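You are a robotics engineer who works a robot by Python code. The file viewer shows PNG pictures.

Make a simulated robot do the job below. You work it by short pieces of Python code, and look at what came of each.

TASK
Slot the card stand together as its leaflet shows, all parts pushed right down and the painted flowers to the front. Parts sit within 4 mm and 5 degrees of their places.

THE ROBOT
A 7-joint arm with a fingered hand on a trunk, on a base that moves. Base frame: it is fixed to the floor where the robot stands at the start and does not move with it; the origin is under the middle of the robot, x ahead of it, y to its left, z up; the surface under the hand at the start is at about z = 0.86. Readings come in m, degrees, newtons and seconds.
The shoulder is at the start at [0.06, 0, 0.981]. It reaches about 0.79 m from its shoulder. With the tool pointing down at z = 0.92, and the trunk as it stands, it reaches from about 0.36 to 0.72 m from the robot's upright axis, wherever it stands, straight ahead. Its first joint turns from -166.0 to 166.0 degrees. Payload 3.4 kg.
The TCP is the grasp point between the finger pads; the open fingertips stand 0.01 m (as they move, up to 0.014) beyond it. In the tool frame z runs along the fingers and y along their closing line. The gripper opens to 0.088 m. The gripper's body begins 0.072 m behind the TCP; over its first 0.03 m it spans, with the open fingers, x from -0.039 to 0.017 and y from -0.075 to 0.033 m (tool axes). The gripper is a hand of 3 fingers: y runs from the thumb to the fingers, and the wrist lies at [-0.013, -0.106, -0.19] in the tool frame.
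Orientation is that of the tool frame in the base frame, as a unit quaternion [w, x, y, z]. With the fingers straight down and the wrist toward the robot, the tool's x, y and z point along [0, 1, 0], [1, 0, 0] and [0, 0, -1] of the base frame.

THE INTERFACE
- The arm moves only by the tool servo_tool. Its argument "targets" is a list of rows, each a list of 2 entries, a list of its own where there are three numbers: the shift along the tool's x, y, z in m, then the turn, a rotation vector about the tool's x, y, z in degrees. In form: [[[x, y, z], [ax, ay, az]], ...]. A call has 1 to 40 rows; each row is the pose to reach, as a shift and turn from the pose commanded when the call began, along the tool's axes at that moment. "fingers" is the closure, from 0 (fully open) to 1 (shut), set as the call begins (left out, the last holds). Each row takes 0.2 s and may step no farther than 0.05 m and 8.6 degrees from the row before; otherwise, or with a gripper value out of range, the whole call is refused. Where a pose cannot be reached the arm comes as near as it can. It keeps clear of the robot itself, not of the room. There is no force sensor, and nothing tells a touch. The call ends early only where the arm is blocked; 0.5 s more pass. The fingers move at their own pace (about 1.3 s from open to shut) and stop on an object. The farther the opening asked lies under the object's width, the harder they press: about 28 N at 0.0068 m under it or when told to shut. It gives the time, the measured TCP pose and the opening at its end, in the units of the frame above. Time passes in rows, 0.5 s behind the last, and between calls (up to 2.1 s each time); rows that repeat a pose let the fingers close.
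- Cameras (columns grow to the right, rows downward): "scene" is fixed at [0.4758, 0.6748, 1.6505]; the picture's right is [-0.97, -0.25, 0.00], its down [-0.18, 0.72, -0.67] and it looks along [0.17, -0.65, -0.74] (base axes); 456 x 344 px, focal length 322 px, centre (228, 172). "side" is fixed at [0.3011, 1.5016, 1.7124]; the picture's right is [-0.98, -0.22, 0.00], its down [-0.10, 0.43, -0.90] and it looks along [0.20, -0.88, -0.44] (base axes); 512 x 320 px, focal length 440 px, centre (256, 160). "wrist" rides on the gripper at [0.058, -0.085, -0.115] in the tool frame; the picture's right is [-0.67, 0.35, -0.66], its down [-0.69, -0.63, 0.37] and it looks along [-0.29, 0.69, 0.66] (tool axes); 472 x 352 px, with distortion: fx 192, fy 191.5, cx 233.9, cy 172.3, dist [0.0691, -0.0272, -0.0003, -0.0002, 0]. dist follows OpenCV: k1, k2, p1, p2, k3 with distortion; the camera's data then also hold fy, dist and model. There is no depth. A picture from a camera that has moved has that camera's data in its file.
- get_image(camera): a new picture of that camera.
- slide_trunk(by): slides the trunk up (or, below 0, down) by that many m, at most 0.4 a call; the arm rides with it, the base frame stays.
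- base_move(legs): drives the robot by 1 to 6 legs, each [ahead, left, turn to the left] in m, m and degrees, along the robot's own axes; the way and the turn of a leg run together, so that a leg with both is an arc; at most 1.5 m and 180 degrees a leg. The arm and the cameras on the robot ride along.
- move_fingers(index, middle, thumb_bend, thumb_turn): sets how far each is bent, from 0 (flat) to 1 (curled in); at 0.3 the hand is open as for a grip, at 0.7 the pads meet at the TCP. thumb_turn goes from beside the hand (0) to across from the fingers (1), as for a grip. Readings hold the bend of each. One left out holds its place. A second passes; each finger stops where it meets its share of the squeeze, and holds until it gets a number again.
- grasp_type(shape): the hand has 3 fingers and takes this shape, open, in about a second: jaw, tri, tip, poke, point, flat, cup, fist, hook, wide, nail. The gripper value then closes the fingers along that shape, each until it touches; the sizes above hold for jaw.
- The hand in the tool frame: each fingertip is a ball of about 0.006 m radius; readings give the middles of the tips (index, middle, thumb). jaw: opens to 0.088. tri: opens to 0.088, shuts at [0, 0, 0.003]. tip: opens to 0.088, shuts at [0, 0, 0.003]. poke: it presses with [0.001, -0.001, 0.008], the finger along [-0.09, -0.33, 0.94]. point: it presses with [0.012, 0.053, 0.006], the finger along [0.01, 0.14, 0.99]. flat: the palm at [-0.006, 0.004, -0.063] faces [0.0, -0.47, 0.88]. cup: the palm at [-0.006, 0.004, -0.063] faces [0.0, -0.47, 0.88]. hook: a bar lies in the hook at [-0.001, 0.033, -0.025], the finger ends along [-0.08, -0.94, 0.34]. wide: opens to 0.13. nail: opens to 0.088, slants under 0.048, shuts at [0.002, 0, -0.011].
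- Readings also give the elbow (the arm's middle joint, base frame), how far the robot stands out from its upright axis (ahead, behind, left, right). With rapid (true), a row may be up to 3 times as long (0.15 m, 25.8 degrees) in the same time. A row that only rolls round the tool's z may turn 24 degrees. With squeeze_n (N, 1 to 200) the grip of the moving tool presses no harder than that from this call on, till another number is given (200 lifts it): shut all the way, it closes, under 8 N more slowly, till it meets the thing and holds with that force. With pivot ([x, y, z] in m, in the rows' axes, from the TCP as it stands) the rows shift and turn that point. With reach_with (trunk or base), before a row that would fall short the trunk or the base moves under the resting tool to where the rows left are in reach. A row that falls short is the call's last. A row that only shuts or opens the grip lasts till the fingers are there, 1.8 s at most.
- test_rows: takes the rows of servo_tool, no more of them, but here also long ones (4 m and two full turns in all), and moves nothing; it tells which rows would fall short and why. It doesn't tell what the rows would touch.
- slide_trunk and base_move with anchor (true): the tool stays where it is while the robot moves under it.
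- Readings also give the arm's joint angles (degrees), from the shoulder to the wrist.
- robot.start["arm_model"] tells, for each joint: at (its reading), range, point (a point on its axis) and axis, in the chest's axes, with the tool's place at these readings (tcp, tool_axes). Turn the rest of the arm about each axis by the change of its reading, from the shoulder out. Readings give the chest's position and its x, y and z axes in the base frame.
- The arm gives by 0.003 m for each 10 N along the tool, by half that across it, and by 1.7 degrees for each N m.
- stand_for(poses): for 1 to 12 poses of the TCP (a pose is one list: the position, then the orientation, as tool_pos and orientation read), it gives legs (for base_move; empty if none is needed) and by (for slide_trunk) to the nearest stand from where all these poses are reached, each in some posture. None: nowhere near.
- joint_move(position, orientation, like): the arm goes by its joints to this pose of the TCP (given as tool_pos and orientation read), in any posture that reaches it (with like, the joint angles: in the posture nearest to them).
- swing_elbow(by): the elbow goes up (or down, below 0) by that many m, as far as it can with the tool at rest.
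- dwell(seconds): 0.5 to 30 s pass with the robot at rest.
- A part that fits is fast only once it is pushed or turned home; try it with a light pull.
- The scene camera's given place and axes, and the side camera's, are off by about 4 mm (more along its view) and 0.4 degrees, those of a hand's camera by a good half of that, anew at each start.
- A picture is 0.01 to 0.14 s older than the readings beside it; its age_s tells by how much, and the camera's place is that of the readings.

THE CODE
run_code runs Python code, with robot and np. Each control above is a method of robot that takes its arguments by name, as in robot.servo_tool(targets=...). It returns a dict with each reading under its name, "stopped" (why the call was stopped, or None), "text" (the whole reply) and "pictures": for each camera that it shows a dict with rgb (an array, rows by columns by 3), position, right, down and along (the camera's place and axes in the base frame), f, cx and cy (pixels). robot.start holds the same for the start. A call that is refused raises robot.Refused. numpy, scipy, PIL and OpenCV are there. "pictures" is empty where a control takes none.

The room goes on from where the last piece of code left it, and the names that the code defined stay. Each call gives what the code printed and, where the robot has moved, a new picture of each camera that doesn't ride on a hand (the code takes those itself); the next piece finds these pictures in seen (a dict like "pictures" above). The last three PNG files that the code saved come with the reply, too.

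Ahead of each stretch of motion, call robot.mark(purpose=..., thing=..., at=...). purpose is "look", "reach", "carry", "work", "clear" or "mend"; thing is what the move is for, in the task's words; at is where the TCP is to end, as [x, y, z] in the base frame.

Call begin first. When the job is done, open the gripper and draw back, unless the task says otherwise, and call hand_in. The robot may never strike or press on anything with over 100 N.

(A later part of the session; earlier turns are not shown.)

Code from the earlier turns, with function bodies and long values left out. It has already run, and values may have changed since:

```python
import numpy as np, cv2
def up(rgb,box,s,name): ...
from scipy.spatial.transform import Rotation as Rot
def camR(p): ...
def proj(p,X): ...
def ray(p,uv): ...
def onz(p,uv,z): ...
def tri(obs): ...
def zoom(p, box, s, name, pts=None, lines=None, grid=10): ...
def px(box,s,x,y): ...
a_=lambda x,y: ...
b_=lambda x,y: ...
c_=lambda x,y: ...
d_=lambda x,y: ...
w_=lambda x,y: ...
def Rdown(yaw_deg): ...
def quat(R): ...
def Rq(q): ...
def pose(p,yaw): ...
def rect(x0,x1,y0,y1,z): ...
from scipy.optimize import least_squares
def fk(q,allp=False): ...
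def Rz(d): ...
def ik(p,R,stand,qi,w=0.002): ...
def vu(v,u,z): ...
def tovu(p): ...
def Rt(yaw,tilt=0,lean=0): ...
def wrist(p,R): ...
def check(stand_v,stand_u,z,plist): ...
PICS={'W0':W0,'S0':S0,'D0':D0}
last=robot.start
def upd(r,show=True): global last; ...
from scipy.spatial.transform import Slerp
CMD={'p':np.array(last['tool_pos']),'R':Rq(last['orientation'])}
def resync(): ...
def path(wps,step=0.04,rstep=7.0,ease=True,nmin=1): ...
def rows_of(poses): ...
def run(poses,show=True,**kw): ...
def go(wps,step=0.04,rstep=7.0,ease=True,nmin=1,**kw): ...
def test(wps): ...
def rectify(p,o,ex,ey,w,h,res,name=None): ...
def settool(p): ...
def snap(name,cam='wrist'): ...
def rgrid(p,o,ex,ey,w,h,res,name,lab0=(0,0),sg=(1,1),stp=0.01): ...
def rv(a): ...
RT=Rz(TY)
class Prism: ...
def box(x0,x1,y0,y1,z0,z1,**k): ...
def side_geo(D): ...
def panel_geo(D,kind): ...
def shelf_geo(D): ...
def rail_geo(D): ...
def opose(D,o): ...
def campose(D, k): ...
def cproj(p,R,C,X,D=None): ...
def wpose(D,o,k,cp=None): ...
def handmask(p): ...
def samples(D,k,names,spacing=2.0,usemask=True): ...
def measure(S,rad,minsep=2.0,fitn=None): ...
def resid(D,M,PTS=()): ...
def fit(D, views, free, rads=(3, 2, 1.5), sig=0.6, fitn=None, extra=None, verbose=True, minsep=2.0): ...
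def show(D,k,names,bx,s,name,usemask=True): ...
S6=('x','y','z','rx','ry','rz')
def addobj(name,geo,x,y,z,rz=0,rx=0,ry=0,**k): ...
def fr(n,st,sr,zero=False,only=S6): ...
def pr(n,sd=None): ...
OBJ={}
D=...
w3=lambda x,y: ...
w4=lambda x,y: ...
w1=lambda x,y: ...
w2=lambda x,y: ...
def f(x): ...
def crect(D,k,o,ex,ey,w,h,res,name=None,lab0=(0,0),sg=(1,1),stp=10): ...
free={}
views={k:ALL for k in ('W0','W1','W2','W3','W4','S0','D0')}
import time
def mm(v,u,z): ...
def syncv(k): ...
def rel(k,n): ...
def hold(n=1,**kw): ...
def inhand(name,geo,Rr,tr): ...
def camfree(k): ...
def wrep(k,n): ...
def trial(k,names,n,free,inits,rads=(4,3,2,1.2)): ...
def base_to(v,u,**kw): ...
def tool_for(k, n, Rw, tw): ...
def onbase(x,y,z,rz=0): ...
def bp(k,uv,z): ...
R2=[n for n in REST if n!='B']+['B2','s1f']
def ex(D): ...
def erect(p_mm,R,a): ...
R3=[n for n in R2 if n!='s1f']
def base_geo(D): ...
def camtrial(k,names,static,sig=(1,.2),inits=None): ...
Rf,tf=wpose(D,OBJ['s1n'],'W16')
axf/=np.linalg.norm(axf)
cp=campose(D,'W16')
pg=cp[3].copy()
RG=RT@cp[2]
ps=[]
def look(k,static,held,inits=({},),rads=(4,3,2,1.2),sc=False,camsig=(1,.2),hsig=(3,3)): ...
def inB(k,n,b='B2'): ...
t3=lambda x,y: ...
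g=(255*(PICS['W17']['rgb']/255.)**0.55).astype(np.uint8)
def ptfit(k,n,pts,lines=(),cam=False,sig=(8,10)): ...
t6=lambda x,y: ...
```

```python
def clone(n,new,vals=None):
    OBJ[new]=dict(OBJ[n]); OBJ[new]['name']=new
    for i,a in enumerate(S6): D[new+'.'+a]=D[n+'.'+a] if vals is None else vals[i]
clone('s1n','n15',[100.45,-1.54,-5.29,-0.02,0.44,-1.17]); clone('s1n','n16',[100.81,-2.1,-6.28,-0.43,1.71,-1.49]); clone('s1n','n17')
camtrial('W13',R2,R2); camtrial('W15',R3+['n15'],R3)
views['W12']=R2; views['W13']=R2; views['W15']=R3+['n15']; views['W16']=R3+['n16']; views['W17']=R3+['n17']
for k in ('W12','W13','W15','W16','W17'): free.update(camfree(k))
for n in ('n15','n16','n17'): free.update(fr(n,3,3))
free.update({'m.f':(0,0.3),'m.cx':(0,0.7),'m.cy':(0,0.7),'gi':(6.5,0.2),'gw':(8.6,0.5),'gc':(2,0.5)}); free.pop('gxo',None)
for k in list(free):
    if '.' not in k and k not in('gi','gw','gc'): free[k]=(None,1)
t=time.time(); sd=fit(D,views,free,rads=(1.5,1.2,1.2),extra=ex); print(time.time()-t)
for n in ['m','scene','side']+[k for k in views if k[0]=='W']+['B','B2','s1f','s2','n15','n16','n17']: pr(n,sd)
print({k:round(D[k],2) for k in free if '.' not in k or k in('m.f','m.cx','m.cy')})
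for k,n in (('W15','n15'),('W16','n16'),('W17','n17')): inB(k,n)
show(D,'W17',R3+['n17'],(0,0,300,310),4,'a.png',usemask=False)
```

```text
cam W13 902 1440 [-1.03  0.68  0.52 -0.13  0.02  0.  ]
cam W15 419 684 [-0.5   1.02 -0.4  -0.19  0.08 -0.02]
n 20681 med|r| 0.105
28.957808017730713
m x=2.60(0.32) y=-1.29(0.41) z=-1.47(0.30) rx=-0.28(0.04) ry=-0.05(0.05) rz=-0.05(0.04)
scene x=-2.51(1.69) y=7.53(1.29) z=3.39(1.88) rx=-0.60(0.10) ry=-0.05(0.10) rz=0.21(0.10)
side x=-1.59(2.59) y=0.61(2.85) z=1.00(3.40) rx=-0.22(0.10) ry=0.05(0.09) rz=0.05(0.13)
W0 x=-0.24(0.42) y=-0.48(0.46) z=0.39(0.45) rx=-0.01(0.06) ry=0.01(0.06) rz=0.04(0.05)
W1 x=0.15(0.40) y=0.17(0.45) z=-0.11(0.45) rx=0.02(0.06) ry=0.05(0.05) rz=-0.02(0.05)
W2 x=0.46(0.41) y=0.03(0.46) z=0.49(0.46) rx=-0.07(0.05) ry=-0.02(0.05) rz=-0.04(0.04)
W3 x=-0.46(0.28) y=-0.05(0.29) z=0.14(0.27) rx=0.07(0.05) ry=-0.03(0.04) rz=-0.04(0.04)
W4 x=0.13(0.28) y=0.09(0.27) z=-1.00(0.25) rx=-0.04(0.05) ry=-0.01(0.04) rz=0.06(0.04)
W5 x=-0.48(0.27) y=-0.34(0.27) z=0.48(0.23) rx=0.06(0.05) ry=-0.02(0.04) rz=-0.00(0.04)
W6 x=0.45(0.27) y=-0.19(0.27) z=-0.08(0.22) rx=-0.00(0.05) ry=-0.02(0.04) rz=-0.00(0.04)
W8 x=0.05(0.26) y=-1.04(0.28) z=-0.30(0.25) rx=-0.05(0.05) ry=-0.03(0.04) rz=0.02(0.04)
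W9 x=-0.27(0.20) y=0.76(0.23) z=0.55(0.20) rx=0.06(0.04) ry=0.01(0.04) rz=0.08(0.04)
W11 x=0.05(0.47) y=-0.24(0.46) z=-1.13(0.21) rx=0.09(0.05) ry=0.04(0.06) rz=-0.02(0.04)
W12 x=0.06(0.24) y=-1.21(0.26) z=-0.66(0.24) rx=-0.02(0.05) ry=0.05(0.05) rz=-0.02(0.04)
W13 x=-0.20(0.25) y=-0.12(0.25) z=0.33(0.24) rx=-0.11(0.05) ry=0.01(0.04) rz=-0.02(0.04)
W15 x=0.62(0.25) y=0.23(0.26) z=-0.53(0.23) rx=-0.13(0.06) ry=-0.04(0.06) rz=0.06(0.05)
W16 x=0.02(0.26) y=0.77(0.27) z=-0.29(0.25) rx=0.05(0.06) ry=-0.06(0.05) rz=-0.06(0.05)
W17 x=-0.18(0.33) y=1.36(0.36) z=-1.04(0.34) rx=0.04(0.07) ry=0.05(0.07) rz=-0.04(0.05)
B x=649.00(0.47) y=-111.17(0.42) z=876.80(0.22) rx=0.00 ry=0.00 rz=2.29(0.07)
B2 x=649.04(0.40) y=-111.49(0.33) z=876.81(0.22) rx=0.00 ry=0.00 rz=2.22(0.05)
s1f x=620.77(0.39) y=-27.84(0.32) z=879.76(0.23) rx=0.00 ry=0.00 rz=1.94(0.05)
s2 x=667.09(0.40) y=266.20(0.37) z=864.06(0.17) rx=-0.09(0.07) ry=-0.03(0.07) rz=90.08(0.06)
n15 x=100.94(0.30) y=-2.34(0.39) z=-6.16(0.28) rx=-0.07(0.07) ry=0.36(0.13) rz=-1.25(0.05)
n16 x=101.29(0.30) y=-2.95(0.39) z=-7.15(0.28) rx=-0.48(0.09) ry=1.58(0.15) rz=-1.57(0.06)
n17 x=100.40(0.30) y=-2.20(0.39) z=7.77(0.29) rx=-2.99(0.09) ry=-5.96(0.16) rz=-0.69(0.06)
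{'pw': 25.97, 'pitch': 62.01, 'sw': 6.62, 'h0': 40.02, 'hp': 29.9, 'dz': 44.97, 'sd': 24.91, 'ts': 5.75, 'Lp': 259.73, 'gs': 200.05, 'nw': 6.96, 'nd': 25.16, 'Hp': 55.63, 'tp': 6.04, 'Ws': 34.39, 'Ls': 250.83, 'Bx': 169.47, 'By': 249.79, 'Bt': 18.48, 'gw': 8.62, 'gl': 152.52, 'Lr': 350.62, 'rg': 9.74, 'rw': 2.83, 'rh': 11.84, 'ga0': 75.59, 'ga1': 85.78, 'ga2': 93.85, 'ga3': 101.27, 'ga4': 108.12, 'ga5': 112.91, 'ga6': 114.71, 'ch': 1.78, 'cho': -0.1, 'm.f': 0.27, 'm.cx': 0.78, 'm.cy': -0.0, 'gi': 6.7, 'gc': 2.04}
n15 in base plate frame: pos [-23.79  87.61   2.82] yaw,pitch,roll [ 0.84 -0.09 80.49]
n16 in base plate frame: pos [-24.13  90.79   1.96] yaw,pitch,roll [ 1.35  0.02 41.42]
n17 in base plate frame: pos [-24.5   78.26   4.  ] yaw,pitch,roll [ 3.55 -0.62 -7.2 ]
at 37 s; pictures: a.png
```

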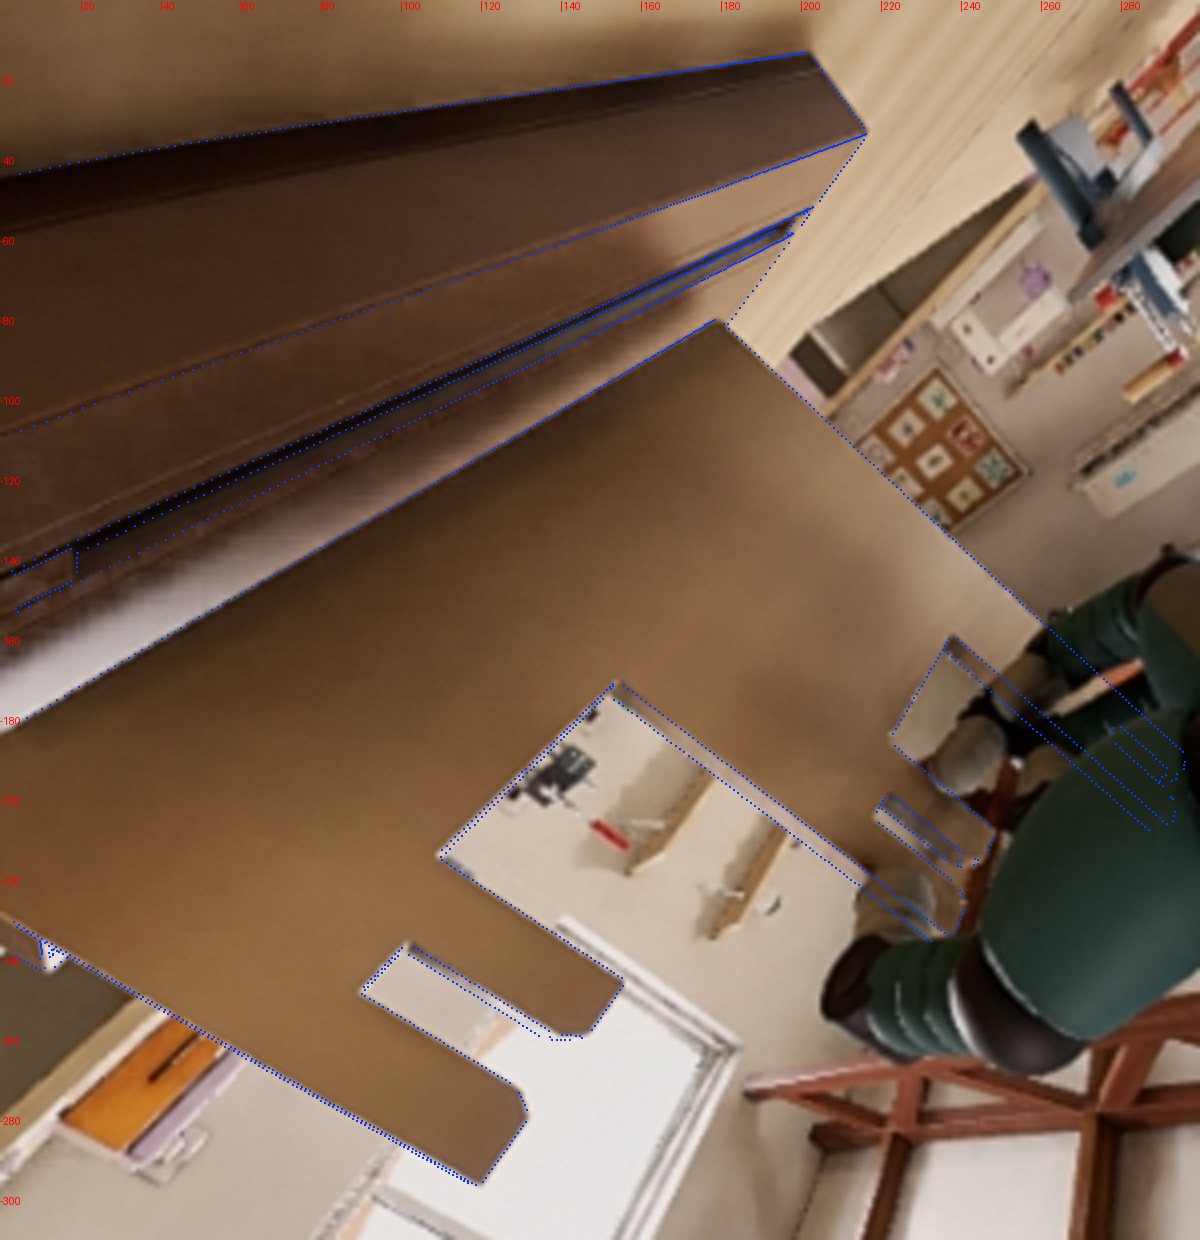

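```python
for a in S6: D['s1n.'+a]=D['n17.'+a]
def onbase(x,y,z,rz=0,rx=0,ry=0):
    Rb,tb=opose(D,OBJ['B2']); return Rb@Rz(rz)@rv([rx,ry,0]),Rb@np.array([x,y,z],float)+tb
def partpath(k,n,goals,steps):
    # move held part n through poses (Rw,tw), interpolating in the part's own frame
    R0,t0=wpose(D,OBJ[n],k); out=[]
    for (R1,t1),st in zip(goals,steps):
        sl=Slerp([0,1],Rot.from_matrix([R0,R1]))
        for f in st: out.append(tool_for(k,n,sl(f).as_matrix(),t0+(t1-t0)*f))
        R0,t0=R1,t1
    return out
syncv('W17')
run(partpath('W17','s1n',[onbase(0,100,4.5)],[(0.1,0.3,0.55,0.78,0.93,1)])); print(last['elbow'])
def camtrial(k,names,static,sig=(1,.2),inits=None,rads=(2,1.2,1.2),n=14,c0=(0,0,0)):
    rng=np.random.default_rng(0)
    inits=inits or [dict(zip('xyz',c0))]+[dict(zip('xyz',np.array(c0)+rng.normal(0,0.9,3))) for i in range(n)]
    res=[]
    for ini in inits:
        for a in S6: D[k+'.'+a]=float(ini.get(a,0.))
        fit(D,{k:names},fr(k,*sig,True),rads=rads,fitn=static,verbose=False)
        r=np.concatenate(resid(D,fit.M)); w=np.concatenate([m['w'] for m in fit.M]); sc=np.sum(w*np.exp(-(r/0.35)**2))
        res.append((sc,len(r),[D[k+'.'+a] for a in S6]))
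    res.sort(key=lambda z:-z[0]); best=res[0]
    for a,v in zip(S6,best[2]): D[k+'.'+a]=v
    print('cam',k,round(best[0]),best[1],np.round(best[2],2),[round(z[0]) for z in res[1:6]])
SW=[{},{'ry':1.5,'z':-2.6},{'ry':-1.5,'z':2.6},{'ry':3,'z':-5.2},{'ry':-3,'z':5.2},{'rx':1.5},{'rx':-1.5}]
look('W18',['B2'],'s1n',SW,rads=(3,2,1.2)); inB('W18','s1n')
def showg(k,names,bx,s,name,gam=0.6,**kw):
    p=PICS[k]; o=p['rgb']; p['rgb']=(255*(o/255.)**gam).astype(np.uint8); show(D,k,names,bx,s,name,**kw); p['rgb']=o
showg('W18',['B2','s1n'],(0,0,300,310),4,'a.png',usemask=False)
```

```text
t 39.1 stop None pos [ 0.6235 -0.174   0.9826] vu [ 0.6472 -0.0146  0.9826] q [0.415, 0.586, 0.454, -0.528] open 0.02 
  joints [-64.6, 92.3, -77.3, 87.2, -12.1, 30.3, 22.0] robot [0.0563, 0.0279, -14.5] chest [0.055, 0.0279, 1.1009] 
  tips [[0.0016, 0.0151, -0.0112], [-0.0071, -0.0025, -0.0477], [0.0013, -0.02, -0.011]] bend [0.71, 0.99, 0.5, 1.0]
  rows 6 err vu mm [ 0.6 -0.3  0.6] rot(tool) [-0.36 -0.31 -0.1 ]
[0.3056, 0.1913, 1.0815]
{} 148.5 352 [101.38, -3.33, 9.39, -2.72, -6.65, -1.54]
{'ry': 1.5, 'z': -2.6} 208.0 360 [101.04, -2.89, 6.32, -2.51, -4.9, -0.79]
{'ry': -1.5, 'z': 2.6} 224.7 372 [100.08, -2.15, 11.01, -3.28, -7.57, -0.82]
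{'ry': 3, 'z': -5.2} 192.1 356 [100.96, -2.84, 5.99, -2.63, -4.53, -0.78]
{'ry': -3, 'z': 5.2} 224.7 372 [100.08, -2.15, 11.02, -3.28, -7.58, -0.82]
{'rx': 1.5} 195.9 377 [101.41, -3.38, 7.73, -1.78, -6.27, -1.07]
{'rx': -1.5} 190.4 451 [100.75, -2.61, 7.57, -4.12, -4.85, -1.09]
cam W18 415 605 [-0.31  1.9  -0.74 -0.07  0.29 -0.  ] [413, 171, 170, 153, 153]
tool [645.487  -13.8352 981.8961] cmd [646.5469 -14.2769 981.994 ]
s1n in W18 pos [644.24 -14.68 881.2 ] yaw,pitch,roll [ 2.9   0.09 -1.79]
s1n in base plate frame: pos [-1.04 96.93  4.38] yaw,pitch,roll [ 0.68  0.09 -1.79]
at 39 s; pictures: scene, side, a.png
```

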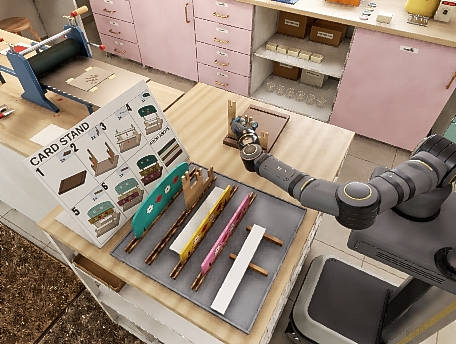

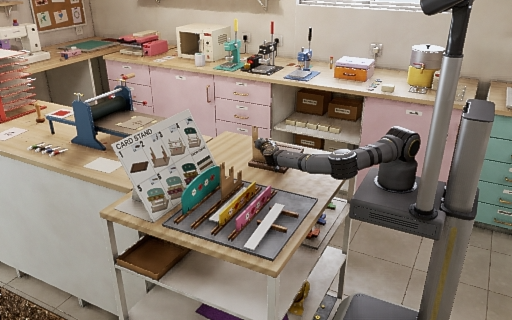

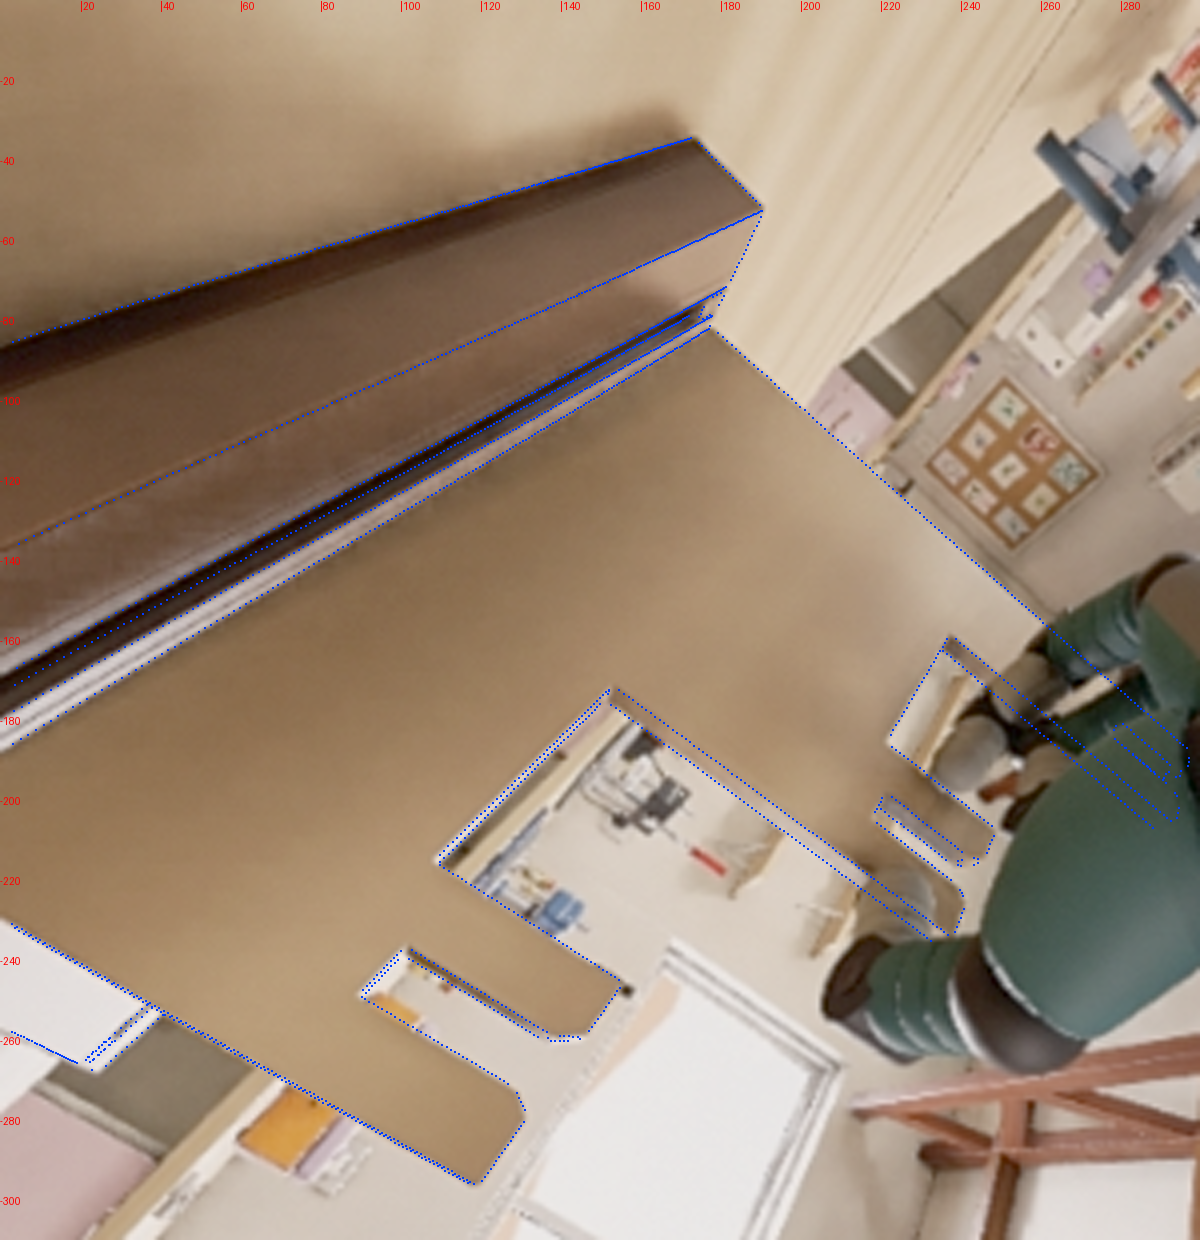

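```python
syncv('W18')
run(partpath('W18','s1n',[onbase(0,100.7,2.5,rx=0.4)],[(0.5,1)]))
look('W19',['B2'],'s1n',SW+[{'ry':-0.7,'z':1.2}],rads=(2,1.2,1.2),sc=True); inB('W19','s1n')
showg('W19',['B2','s1n'],(0,20,210,200),6,'a.png',usemask=False)
showg('W19',['B2','s1n'],(80,140,290,310),6,'b.png',usemask=False)
g=(255*(PICS['W19']['rgb']/255.)**0.6).astype(np.uint8); zoom(g,(130,50,210,110),15,'c.png')
```

```text
t 39.9 stop None pos [ 0.6242 -0.175   0.9813] vu [ 0.6481 -0.0154  0.9813] q [0.401, 0.599, 0.457, -0.522] open 0.0205 
  joints [-63.5, 90.3, -76.5, 86.2, -11.5, 31.0, 21.1] robot [0.0563, 0.0279, -14.5] chest [0.0551, 0.0279, 1.1009] 
  tips [[0.0016, 0.0151, -0.0112], [-0.0071, -0.0025, -0.0477], [0.0011, -0.0181, -0.0107]] bend [0.71, 0.99, 0.5, 1.0]
  rows 2 err vu mm [ 1.7 -1.5  1.3] rot(tool) [ 0.42 -0.28 -0.26]
{} 214.1 366 [100.2, -1.77, 11.37, -2.78, -7.73, -0.77]
{'ry': 1.5, 'z': -2.6} 214.0 366 [100.2, -1.76, 11.36, -2.78, -7.72, -0.77]
{'ry': -1.5, 'z': 2.6} 214.1 366 [100.2, -1.77, 11.38, -2.78, -7.74, -0.77]
{'ry': 3, 'z': -5.2} 204.3 357 [100.9, -2.19, 7.29, -3.34, -4.76, -0.94]
{'ry': -3, 'z': 5.2} 214.3 367 [100.2, -1.77, 11.39, -2.78, -7.74, -0.77]
{'rx': 1.5} 214.1 366 [100.2, -1.77, 11.37, -2.78, -7.73, -0.77]
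{'rx': -1.5} 214.1 366 [100.2, -1.77, 11.37, -2.78, -7.73, -0.77]
{'ry': -0.7, 'z': 1.2} 214.1 366 [100.2, -1.77, 11.37, -2.78, -7.73, -0.77]
cam W19 343 534 [-0.45  1.74 -0.76  0.01  0.29 -0.1 ] [335, 179, 178, 177, 177]
tool [647.1037 -14.328  980.7579] cmd [646.3799 -13.8819 979.9697]
s1n in W19 pos [645.66 -11.7  879.94] yaw,pitch,roll [1.36 0.33 0.22]
s1n in base plate frame: pos [ 0.49 99.84  3.13] yaw,pitch,roll [-0.86  0.33  0.22]
at 40 s; pictures: scene, side, a.png, b.png, c.png
```

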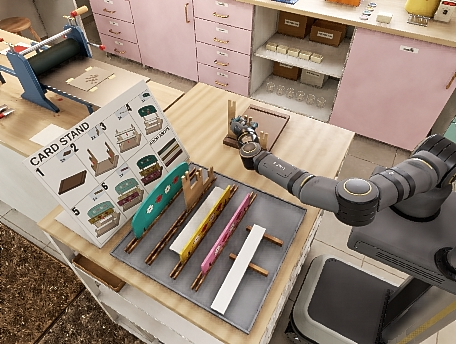

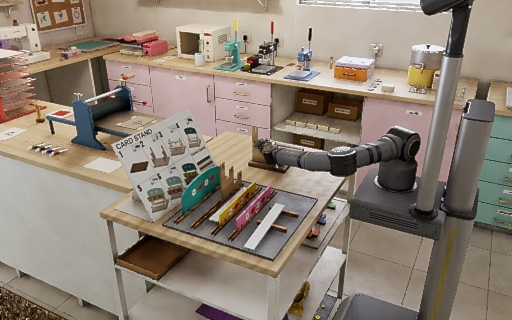

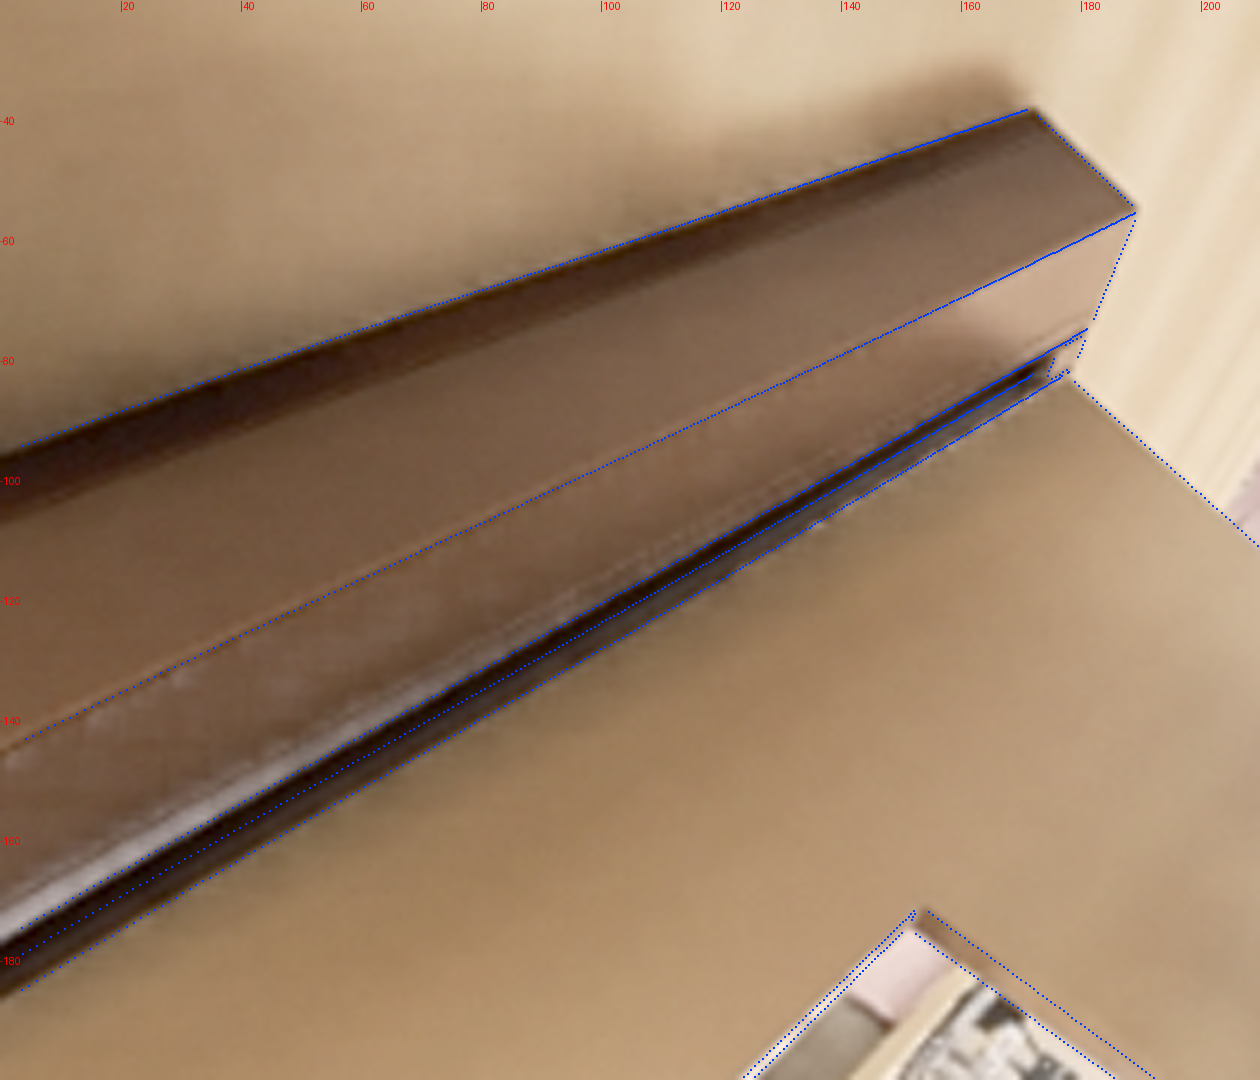

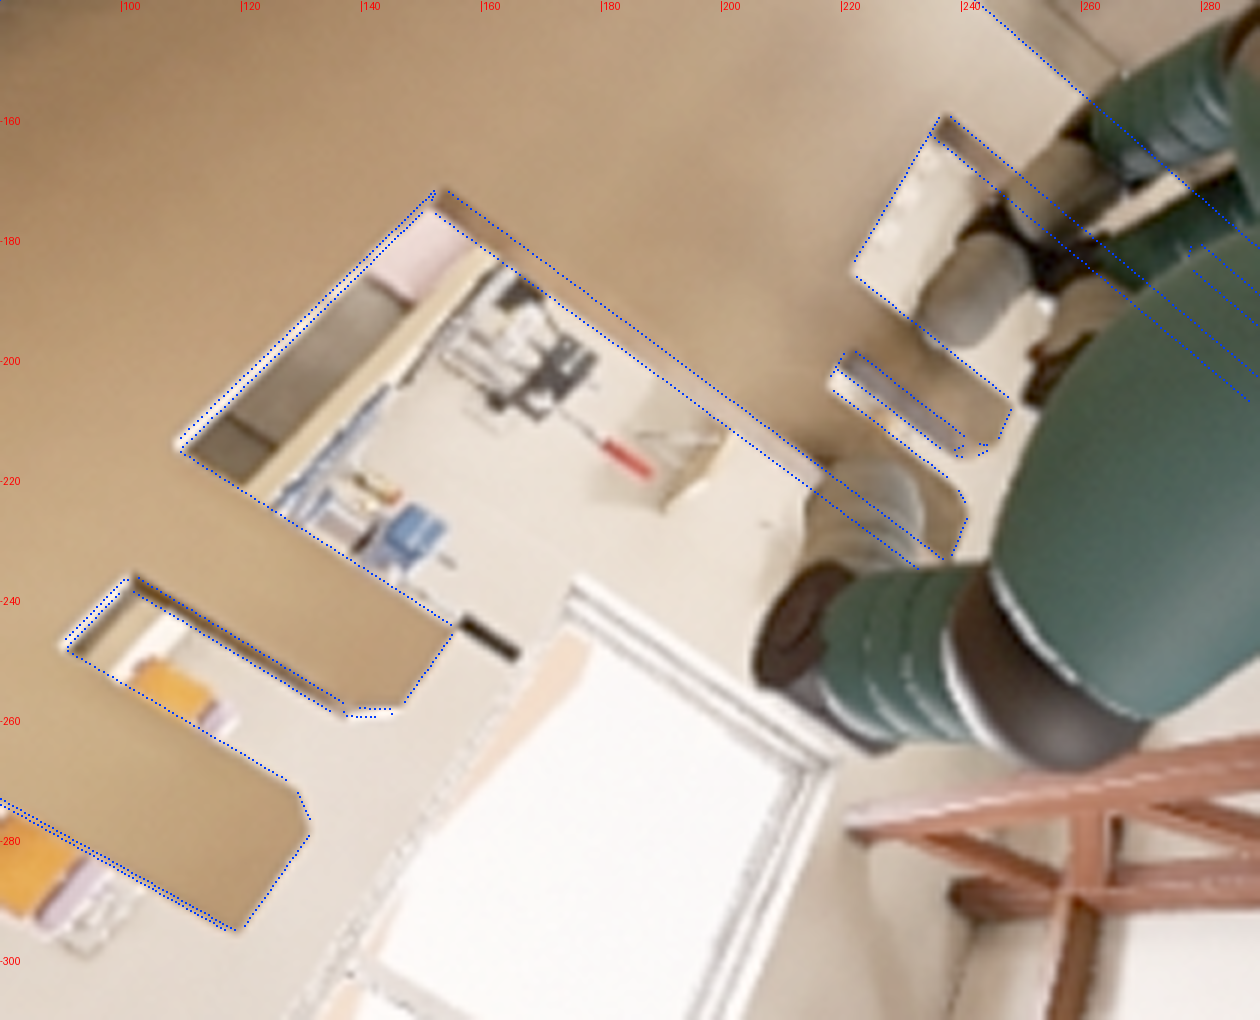

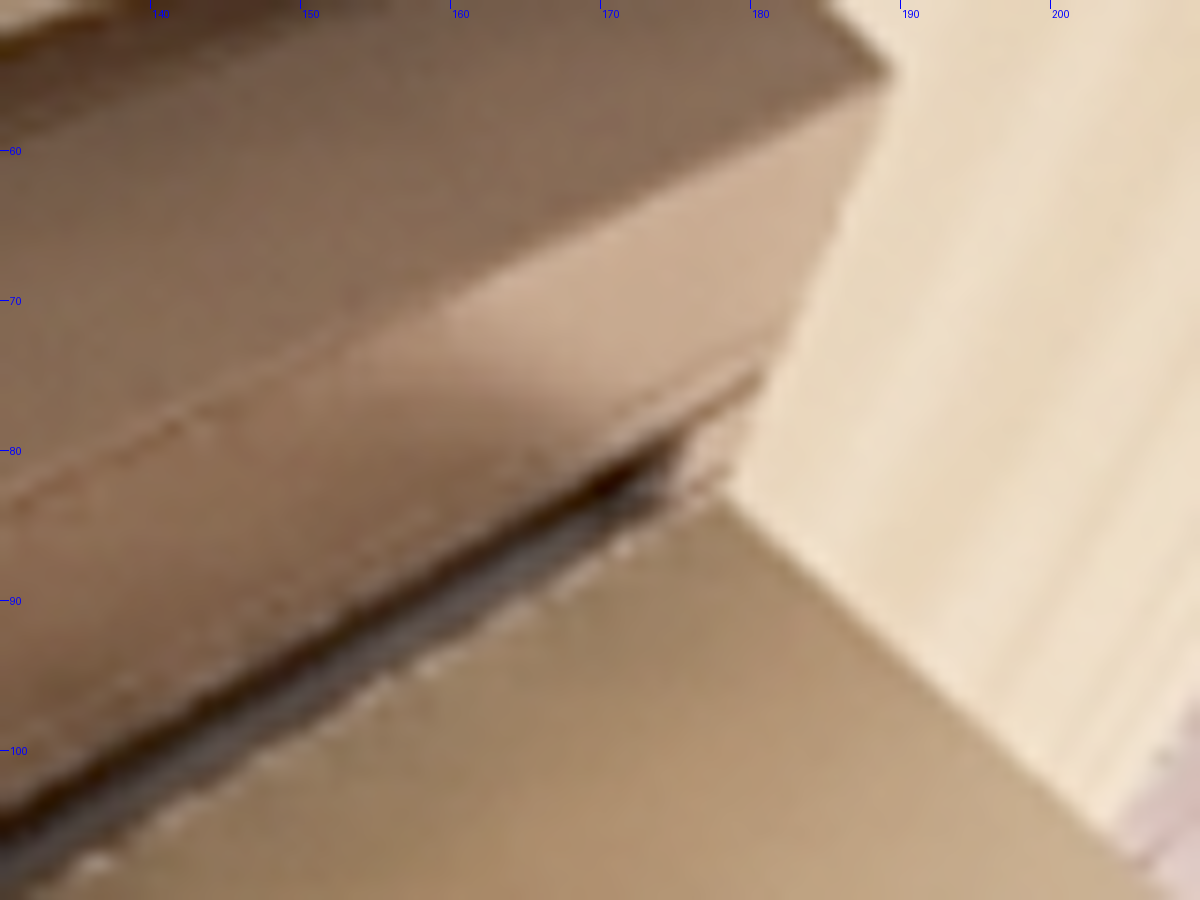

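```python
syncv('W19')
run(partpath('W19','s1n',[onbase(0.1,100,1.2,rz=-0.25),onbase(0.1,100,-3.5,rz=-0.2)],[(1,),(0.35,0.7,1)]))
look('W20',['B2'],'s1n',SW+[{'x':-1.5},{'x':-3}],rads=(2,1.2,1.2)); inB('W20','s1n')
showg('W20',['B2','s1n'],(0,20,300,310),4,'a.png',usemask=False)
g=(255*(PICS['W20']['rgb']/255.)**0.6).astype(np.uint8); zoom(g,(0,40,210,210),6,'c.png')
```

```text
t 40.8 stop None pos [ 0.6223 -0.1744  0.9756] vu [ 0.6461 -0.0153  0.9756] q [0.405, 0.599, 0.458, -0.517] open 0.0205 
  joints [-63.9, 91.4, -76.5, 86.7, -11.3, 30.2, 22.4] robot [0.0563, 0.0279, -14.5] chest [0.0546, 0.0281, 1.101] 
  tips [[0.0016, 0.0151, -0.0112], [-0.0071, -0.0025, -0.0477], [0.0021, -0.0183, -0.0113]] bend [0.71, 0.99, 0.5, 1.0]
  rows 4 err vu mm [-0.  -1.5  1.5] rot(tool) [0.13 0.14 0.19]
{} 153.0 250 [100.09, 0.18, 11.1, -2.79, -7.81, 0.47]
{'ry': 1.5, 'z': -2.6} 152.9 253 [100.16, 0.1, 10.86, -2.67, -7.77, 0.47]
{'ry': -1.5, 'z': 2.6} 151.2 252 [100.12, 0.15, 11.01, -2.74, -7.82, 0.47]
{'ry': 3, 'z': -5.2} 152.3 250 [100.23, 0.04, 10.69, -2.61, -7.71, 0.46]
{'ry': -3, 'z': 5.2} 101.5 219 [98.41, 0.5, 18.84, -3.11, -12.8, 0.39]
{'rx': 1.5} 152.3 252 [100.17, 0.1, 10.86, -2.67, -7.77, 0.47]
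{'rx': -1.5} 150.7 252 [100.12, 0.14, 10.97, -2.72, -7.8, 0.47]
{'x': -1.5} 141.1 247 [99.93, 0.36, 11.58, -3.03, -7.96, 0.49]
{'x': -3} 102.2 236 [97.59, -1.34, 10.11, -3.18, -6.45, -1.24]
cam W20 205 354 [ 0.73  2.99 -0.23  0.03  0.29 -0.07] [203, 194, 194, 63, 63]
tool [646.4017 -14.0848 975.7835] cmd [646.1424 -13.799  974.1476]
s1n in W20 pos [647.7  -10.93 875.14] yaw,pitch,roll [ 1.83 -1.37  0.31]
s1n in base plate frame: pos [  2.56 100.54  -1.67] yaw,pitch,roll [-0.39 -1.37  0.31]
at 41 s; pictures: scene, side, a.png, c.png
```

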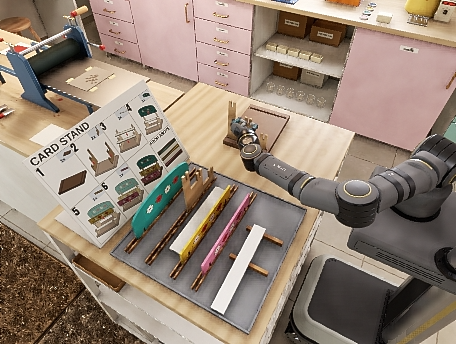

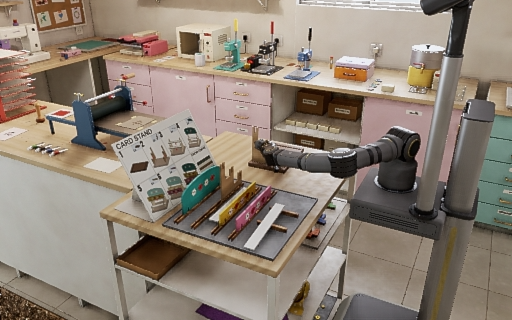

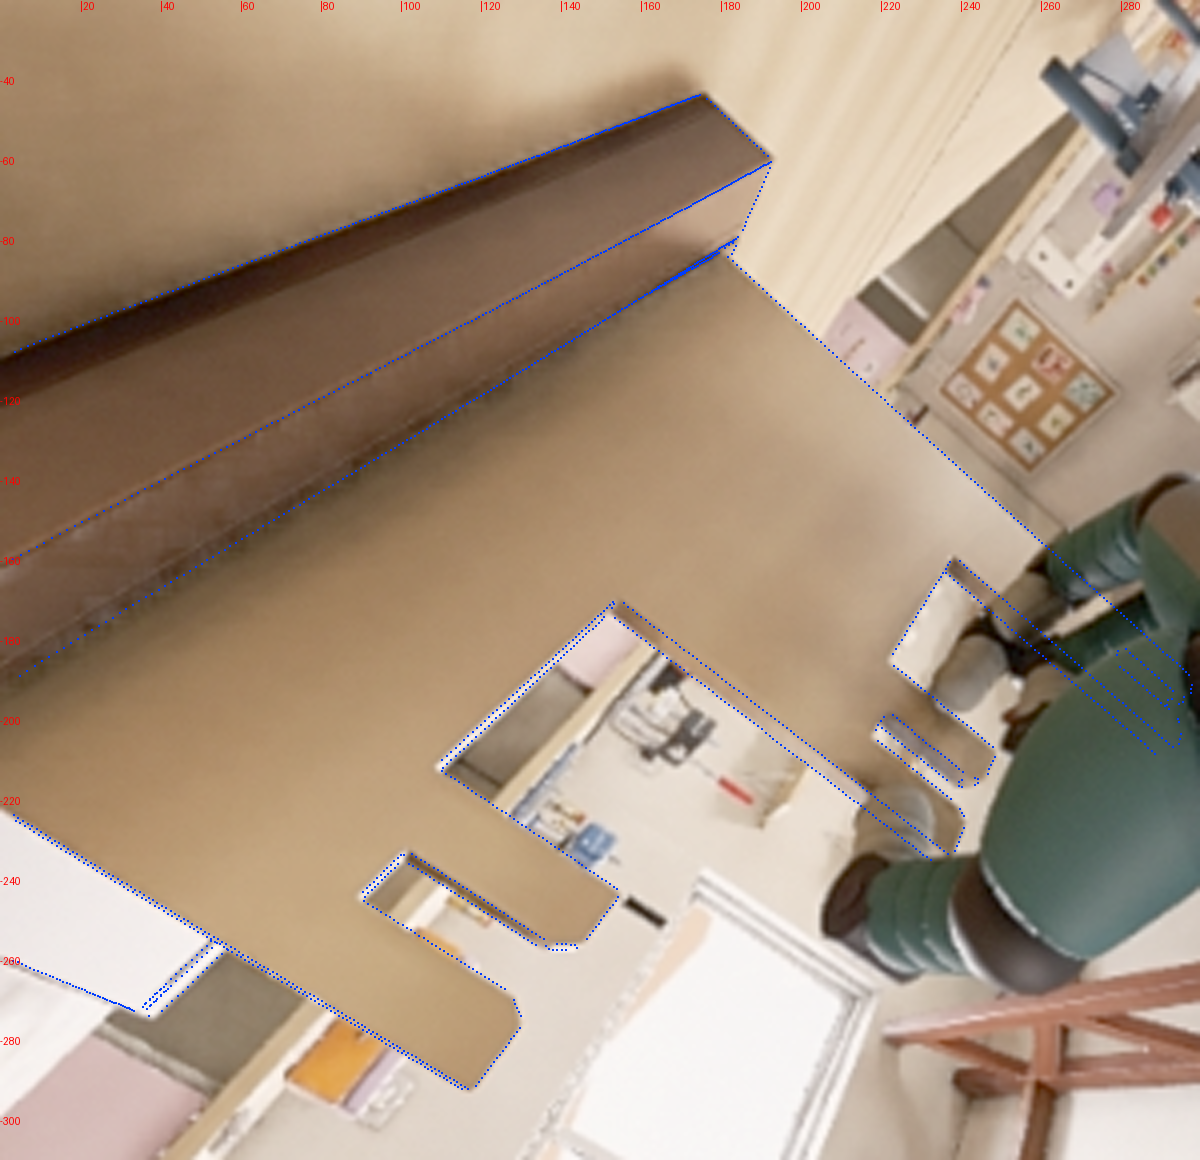

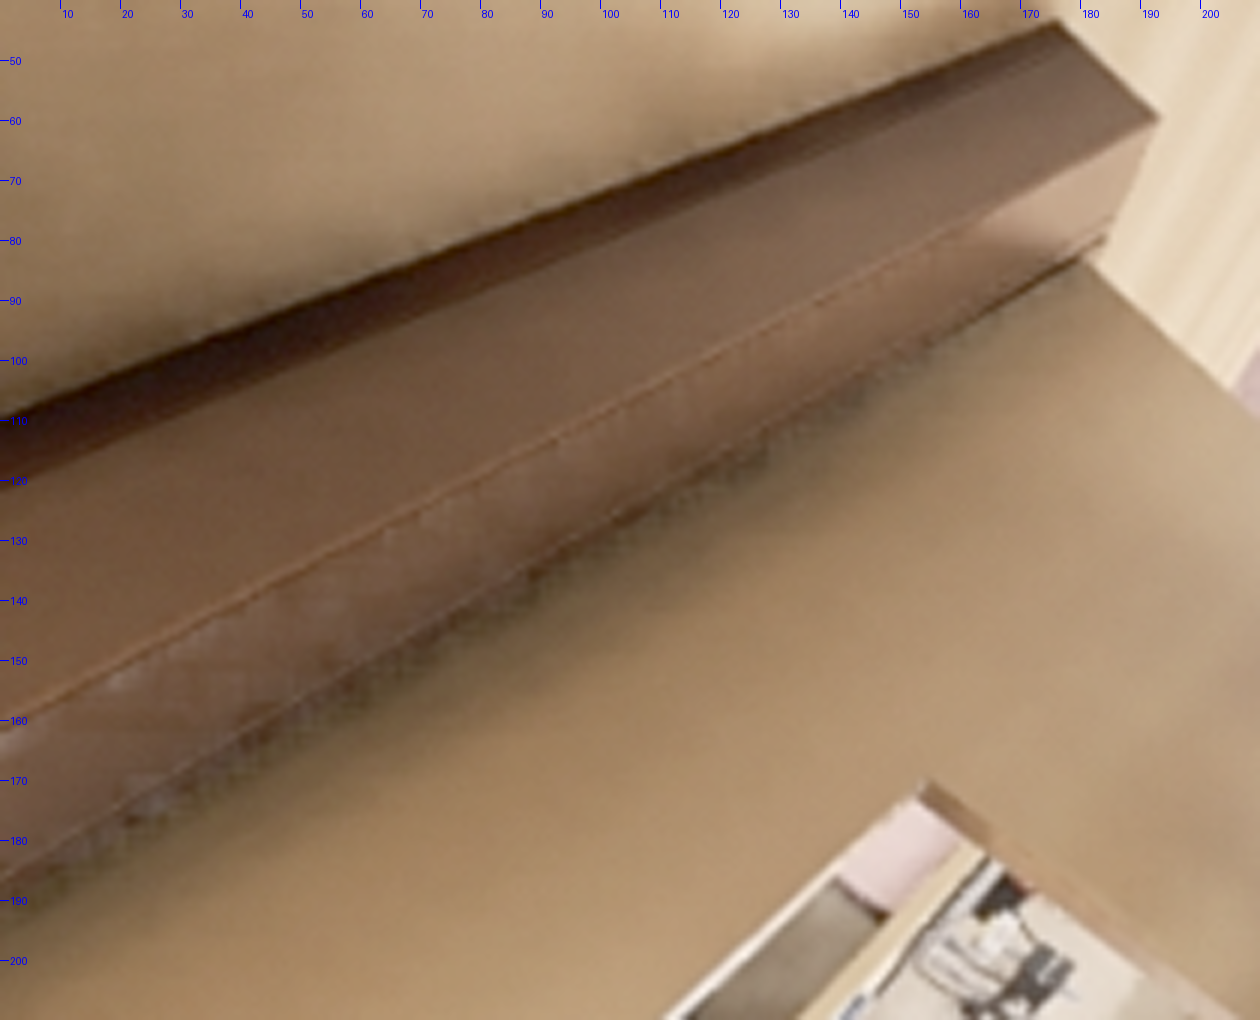

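```python
Rb,tb=opose(D,OBJ['B2'])
def nudge(ds,**kw):
    Rb,tb=opose(D,OBJ['B2']); p0=CMD['p'].copy()
    return run([(p0+RT@Rb@np.array(d,float)/1000,CMD['R']) for d in ds],**kw)
nudge([(-0.5,0,1.5),(-2.8,0,1.7),(-2.9,0,0),(-2.7,0,-2.5),(-2.4,0,-4.5)])
look('W21',['B2'],'s1n',SW+[{'x':-1.5},{'rz':-1.2,'y':-2.1},{'rz':1.2,'y':2.1}],rads=(2,1.2,1.2)); inB('W21','s1n')
showg('W21',['B2','s1n'],(0,20,300,310),4,'a.png',usemask=False)
```

```text
t 42.2 stop None pos [ 0.6202 -0.1752  0.971 ] vu [ 0.6443 -0.0166  0.971 ] q [0.407, 0.598, 0.458, -0.516] open 0.0205 
  joints [-64.2, 92.0, -76.2, 87.2, -11.1, 29.8, 23.1] robot [0.0563, 0.0279, -14.5] chest [0.0546, 0.028, 1.1009] 
  tips [[0.0016, 0.0151, -0.0112], [-0.0071, -0.0025, -0.0477], [0.002, -0.0192, -0.0104]] bend [0.72, 0.99, 0.5, 1.0]
  rows 5 err vu mm [ 0.5 -2.7  1.4] rot(tool) [-0.11  0.04  0.3 ]
{} 71.6 123 [99.33, 3.54, 10.09, -5.17, -6.51, 3.08]
{'ry': 1.5, 'z': -2.6} 60.0 139 [98.34, 1.26, 8.48, -5.31, -4.66, 0.81]
{'ry': -1.5, 'z': 2.6} 33.8 103 [99.37, -1.02, 12.75, -3.94, -8.69, -0.72]
{'ry': 3, 'z': -5.2} 55.2 134 [99.67, 0.05, 3.65, -1.94, -4.77, 1.12]
{'ry': -3, 'z': 5.2} 30.2 106 [100.21, 0.73, 15.12, -4.21, -10.64, 1.02]
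{'rx': 1.5} 33.5 108 [98.89, 0.43, 9.49, -3.25, -7.2, 0.5]
{'rx': -1.5} 86.7 153 [99.83, 2.77, 8.84, -4.6, -6.6, 3.32]
{'x': -1.5} 76.6 138 [100.02, 2.87, 8.87, -4.54, -6.81, 3.53]
{'rz': -1.2, 'y': -2.1} 37.1 109 [99.41, -1.36, 10.87, -4.79, -6.72, -0.9]
{'rz': 1.2, 'y': 2.1} 65.1 157 [100.0, 4.32, 7.96, -2.43, -7.09, 3.52]
cam W21 209 332 [-0.63  1.16 -1.29  0.    0.17  0.07] [205, 204, 158, 104, 104]
tool [644.1388 -15.54   970.2486] cmd [643.7442 -13.8921 969.6476]
s1n in W21 pos [648.27 -10.36 870.21] yaw,pitch,roll [ 3.56 -4.52  1.43]
s1n in base plate frame: pos [  3.15 101.08  -6.61] yaw,pitch,roll [ 1.34 -4.52  1.43]
at 42 s; pictures: scene, side, a.png
```

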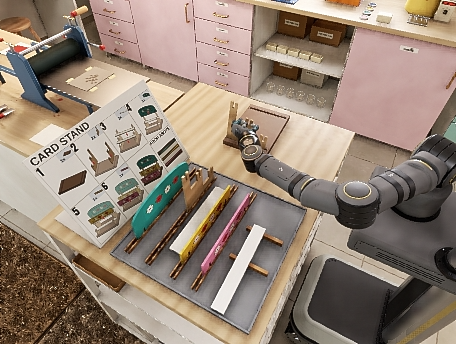

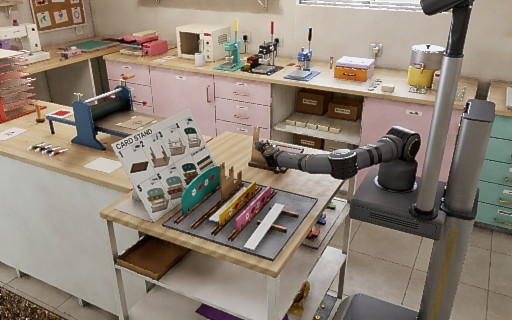

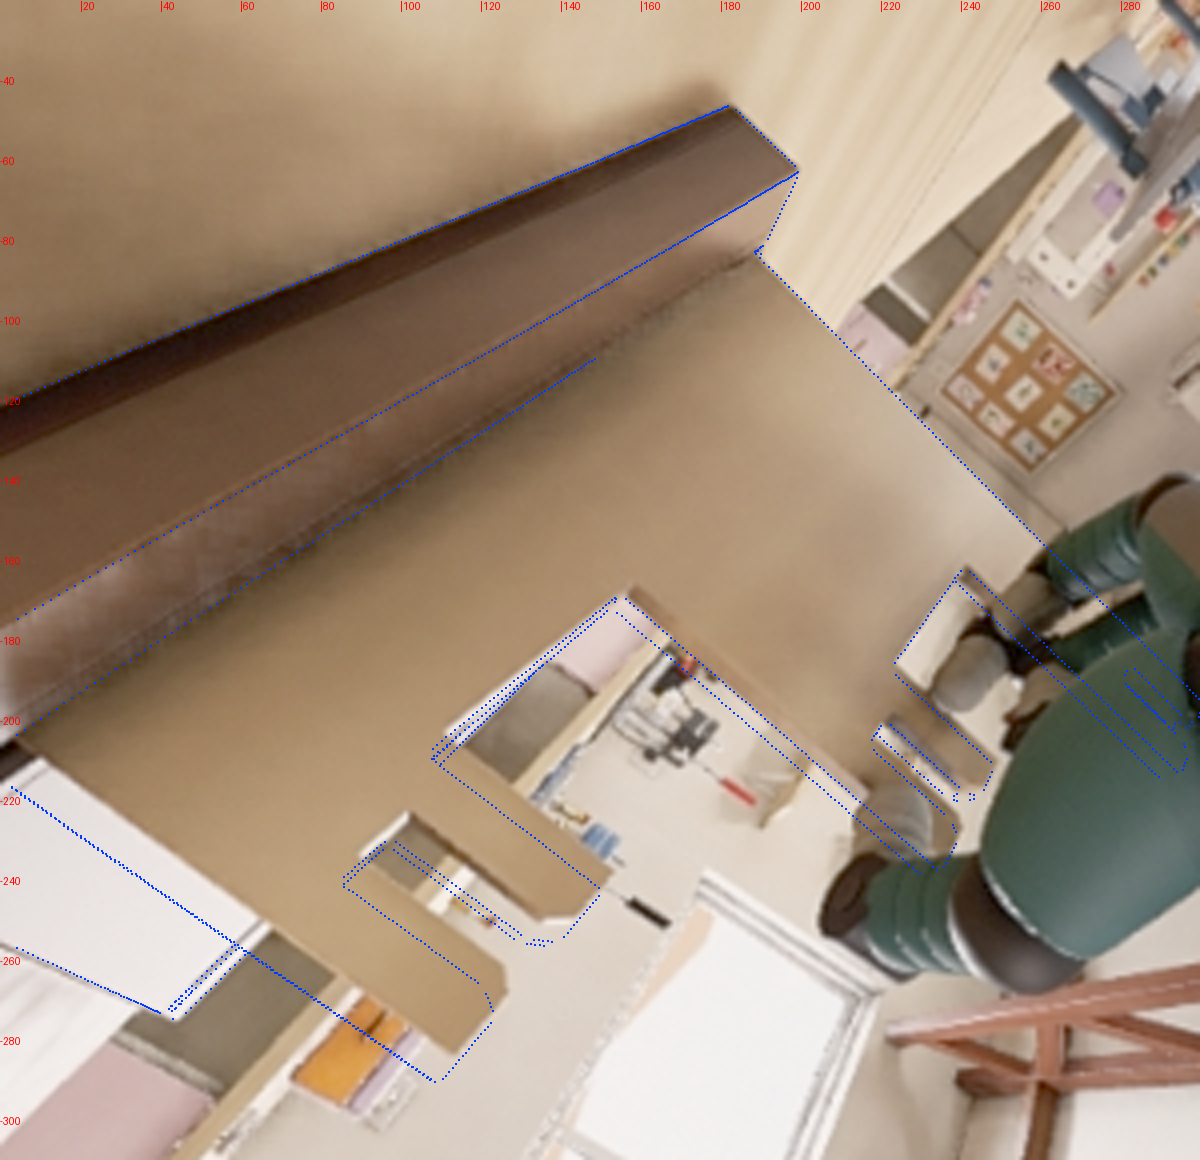

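```python
t4=lambda x,y:(x/4,20+y/4)
ptfit('W21','s1n',[((75,3,0),t4(757,253)),((-49,3,40),t4(432,738)),((-65.25,3,45),t4(357,855)),((-75,3,70),t4(455,1053)),((-49,3,70),t4(612,874)),((-13,3,40),t4(633,585)),((49,3,85),t4(966,567)),((13,3,85),t4(895,665))],sig=(4,4))
trial('W21',['B2','s1n'],'s1n',fr('s1n',3,3),[{}],rads=(2,1.2,1.2)); inB('W21','s1n')
ptfit('W21','B2',[((85,125,0),t4(798,170)),((85,125,-18.3),t4(732,105))],lines=[((-100,125,0),(85,125,0),t4(0,628)),((-100,125,-18.3),(85,125,-18.3),t4(0,402))],cam=True,sig=(1.2,.15)); inB('W21','s1n')
showg('W21',['B2','s1n'],(0,20,300,310),4,'a.png',usemask=False)
g=(255*(PICS['W21']['rgb']/255.)**0.6).astype(np.uint8); zoom(g,(160,55,215,105),20,'b.png'); zoom(g,(0,170,70,240),14,'c.png')
```

```text
ptfit [99.56  6.44 10.33 -4.03 -6.81  4.06] [ 0.3  0.2  2.2 -0.5 -0.2  0.4 -0.9  0.7  0.  -0.3 -0.9 -0.  -0.1 -0.6 -0.6 -0.3]
{} 153.2 240 [99.62, 6.38, 9.15, -2.8, -7.0, 4.1]
s1n in base plate frame: pos [  6.74 100.58  -6.39] yaw,pitch,roll [-0.45 -5.15  1.07]
ptfit [ 0.5   1.02 -1.25 -0.03  0.    0.05] [ 0.5  0.  -0.3 -0.2  0.4 -0.4]
s1n in base plate frame: pos [  7.81 100.11  -6.36] yaw,pitch,roll [-0.4  -5.13  0.91]
at 42 s; pictures: a.png, b.png, c.png
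```

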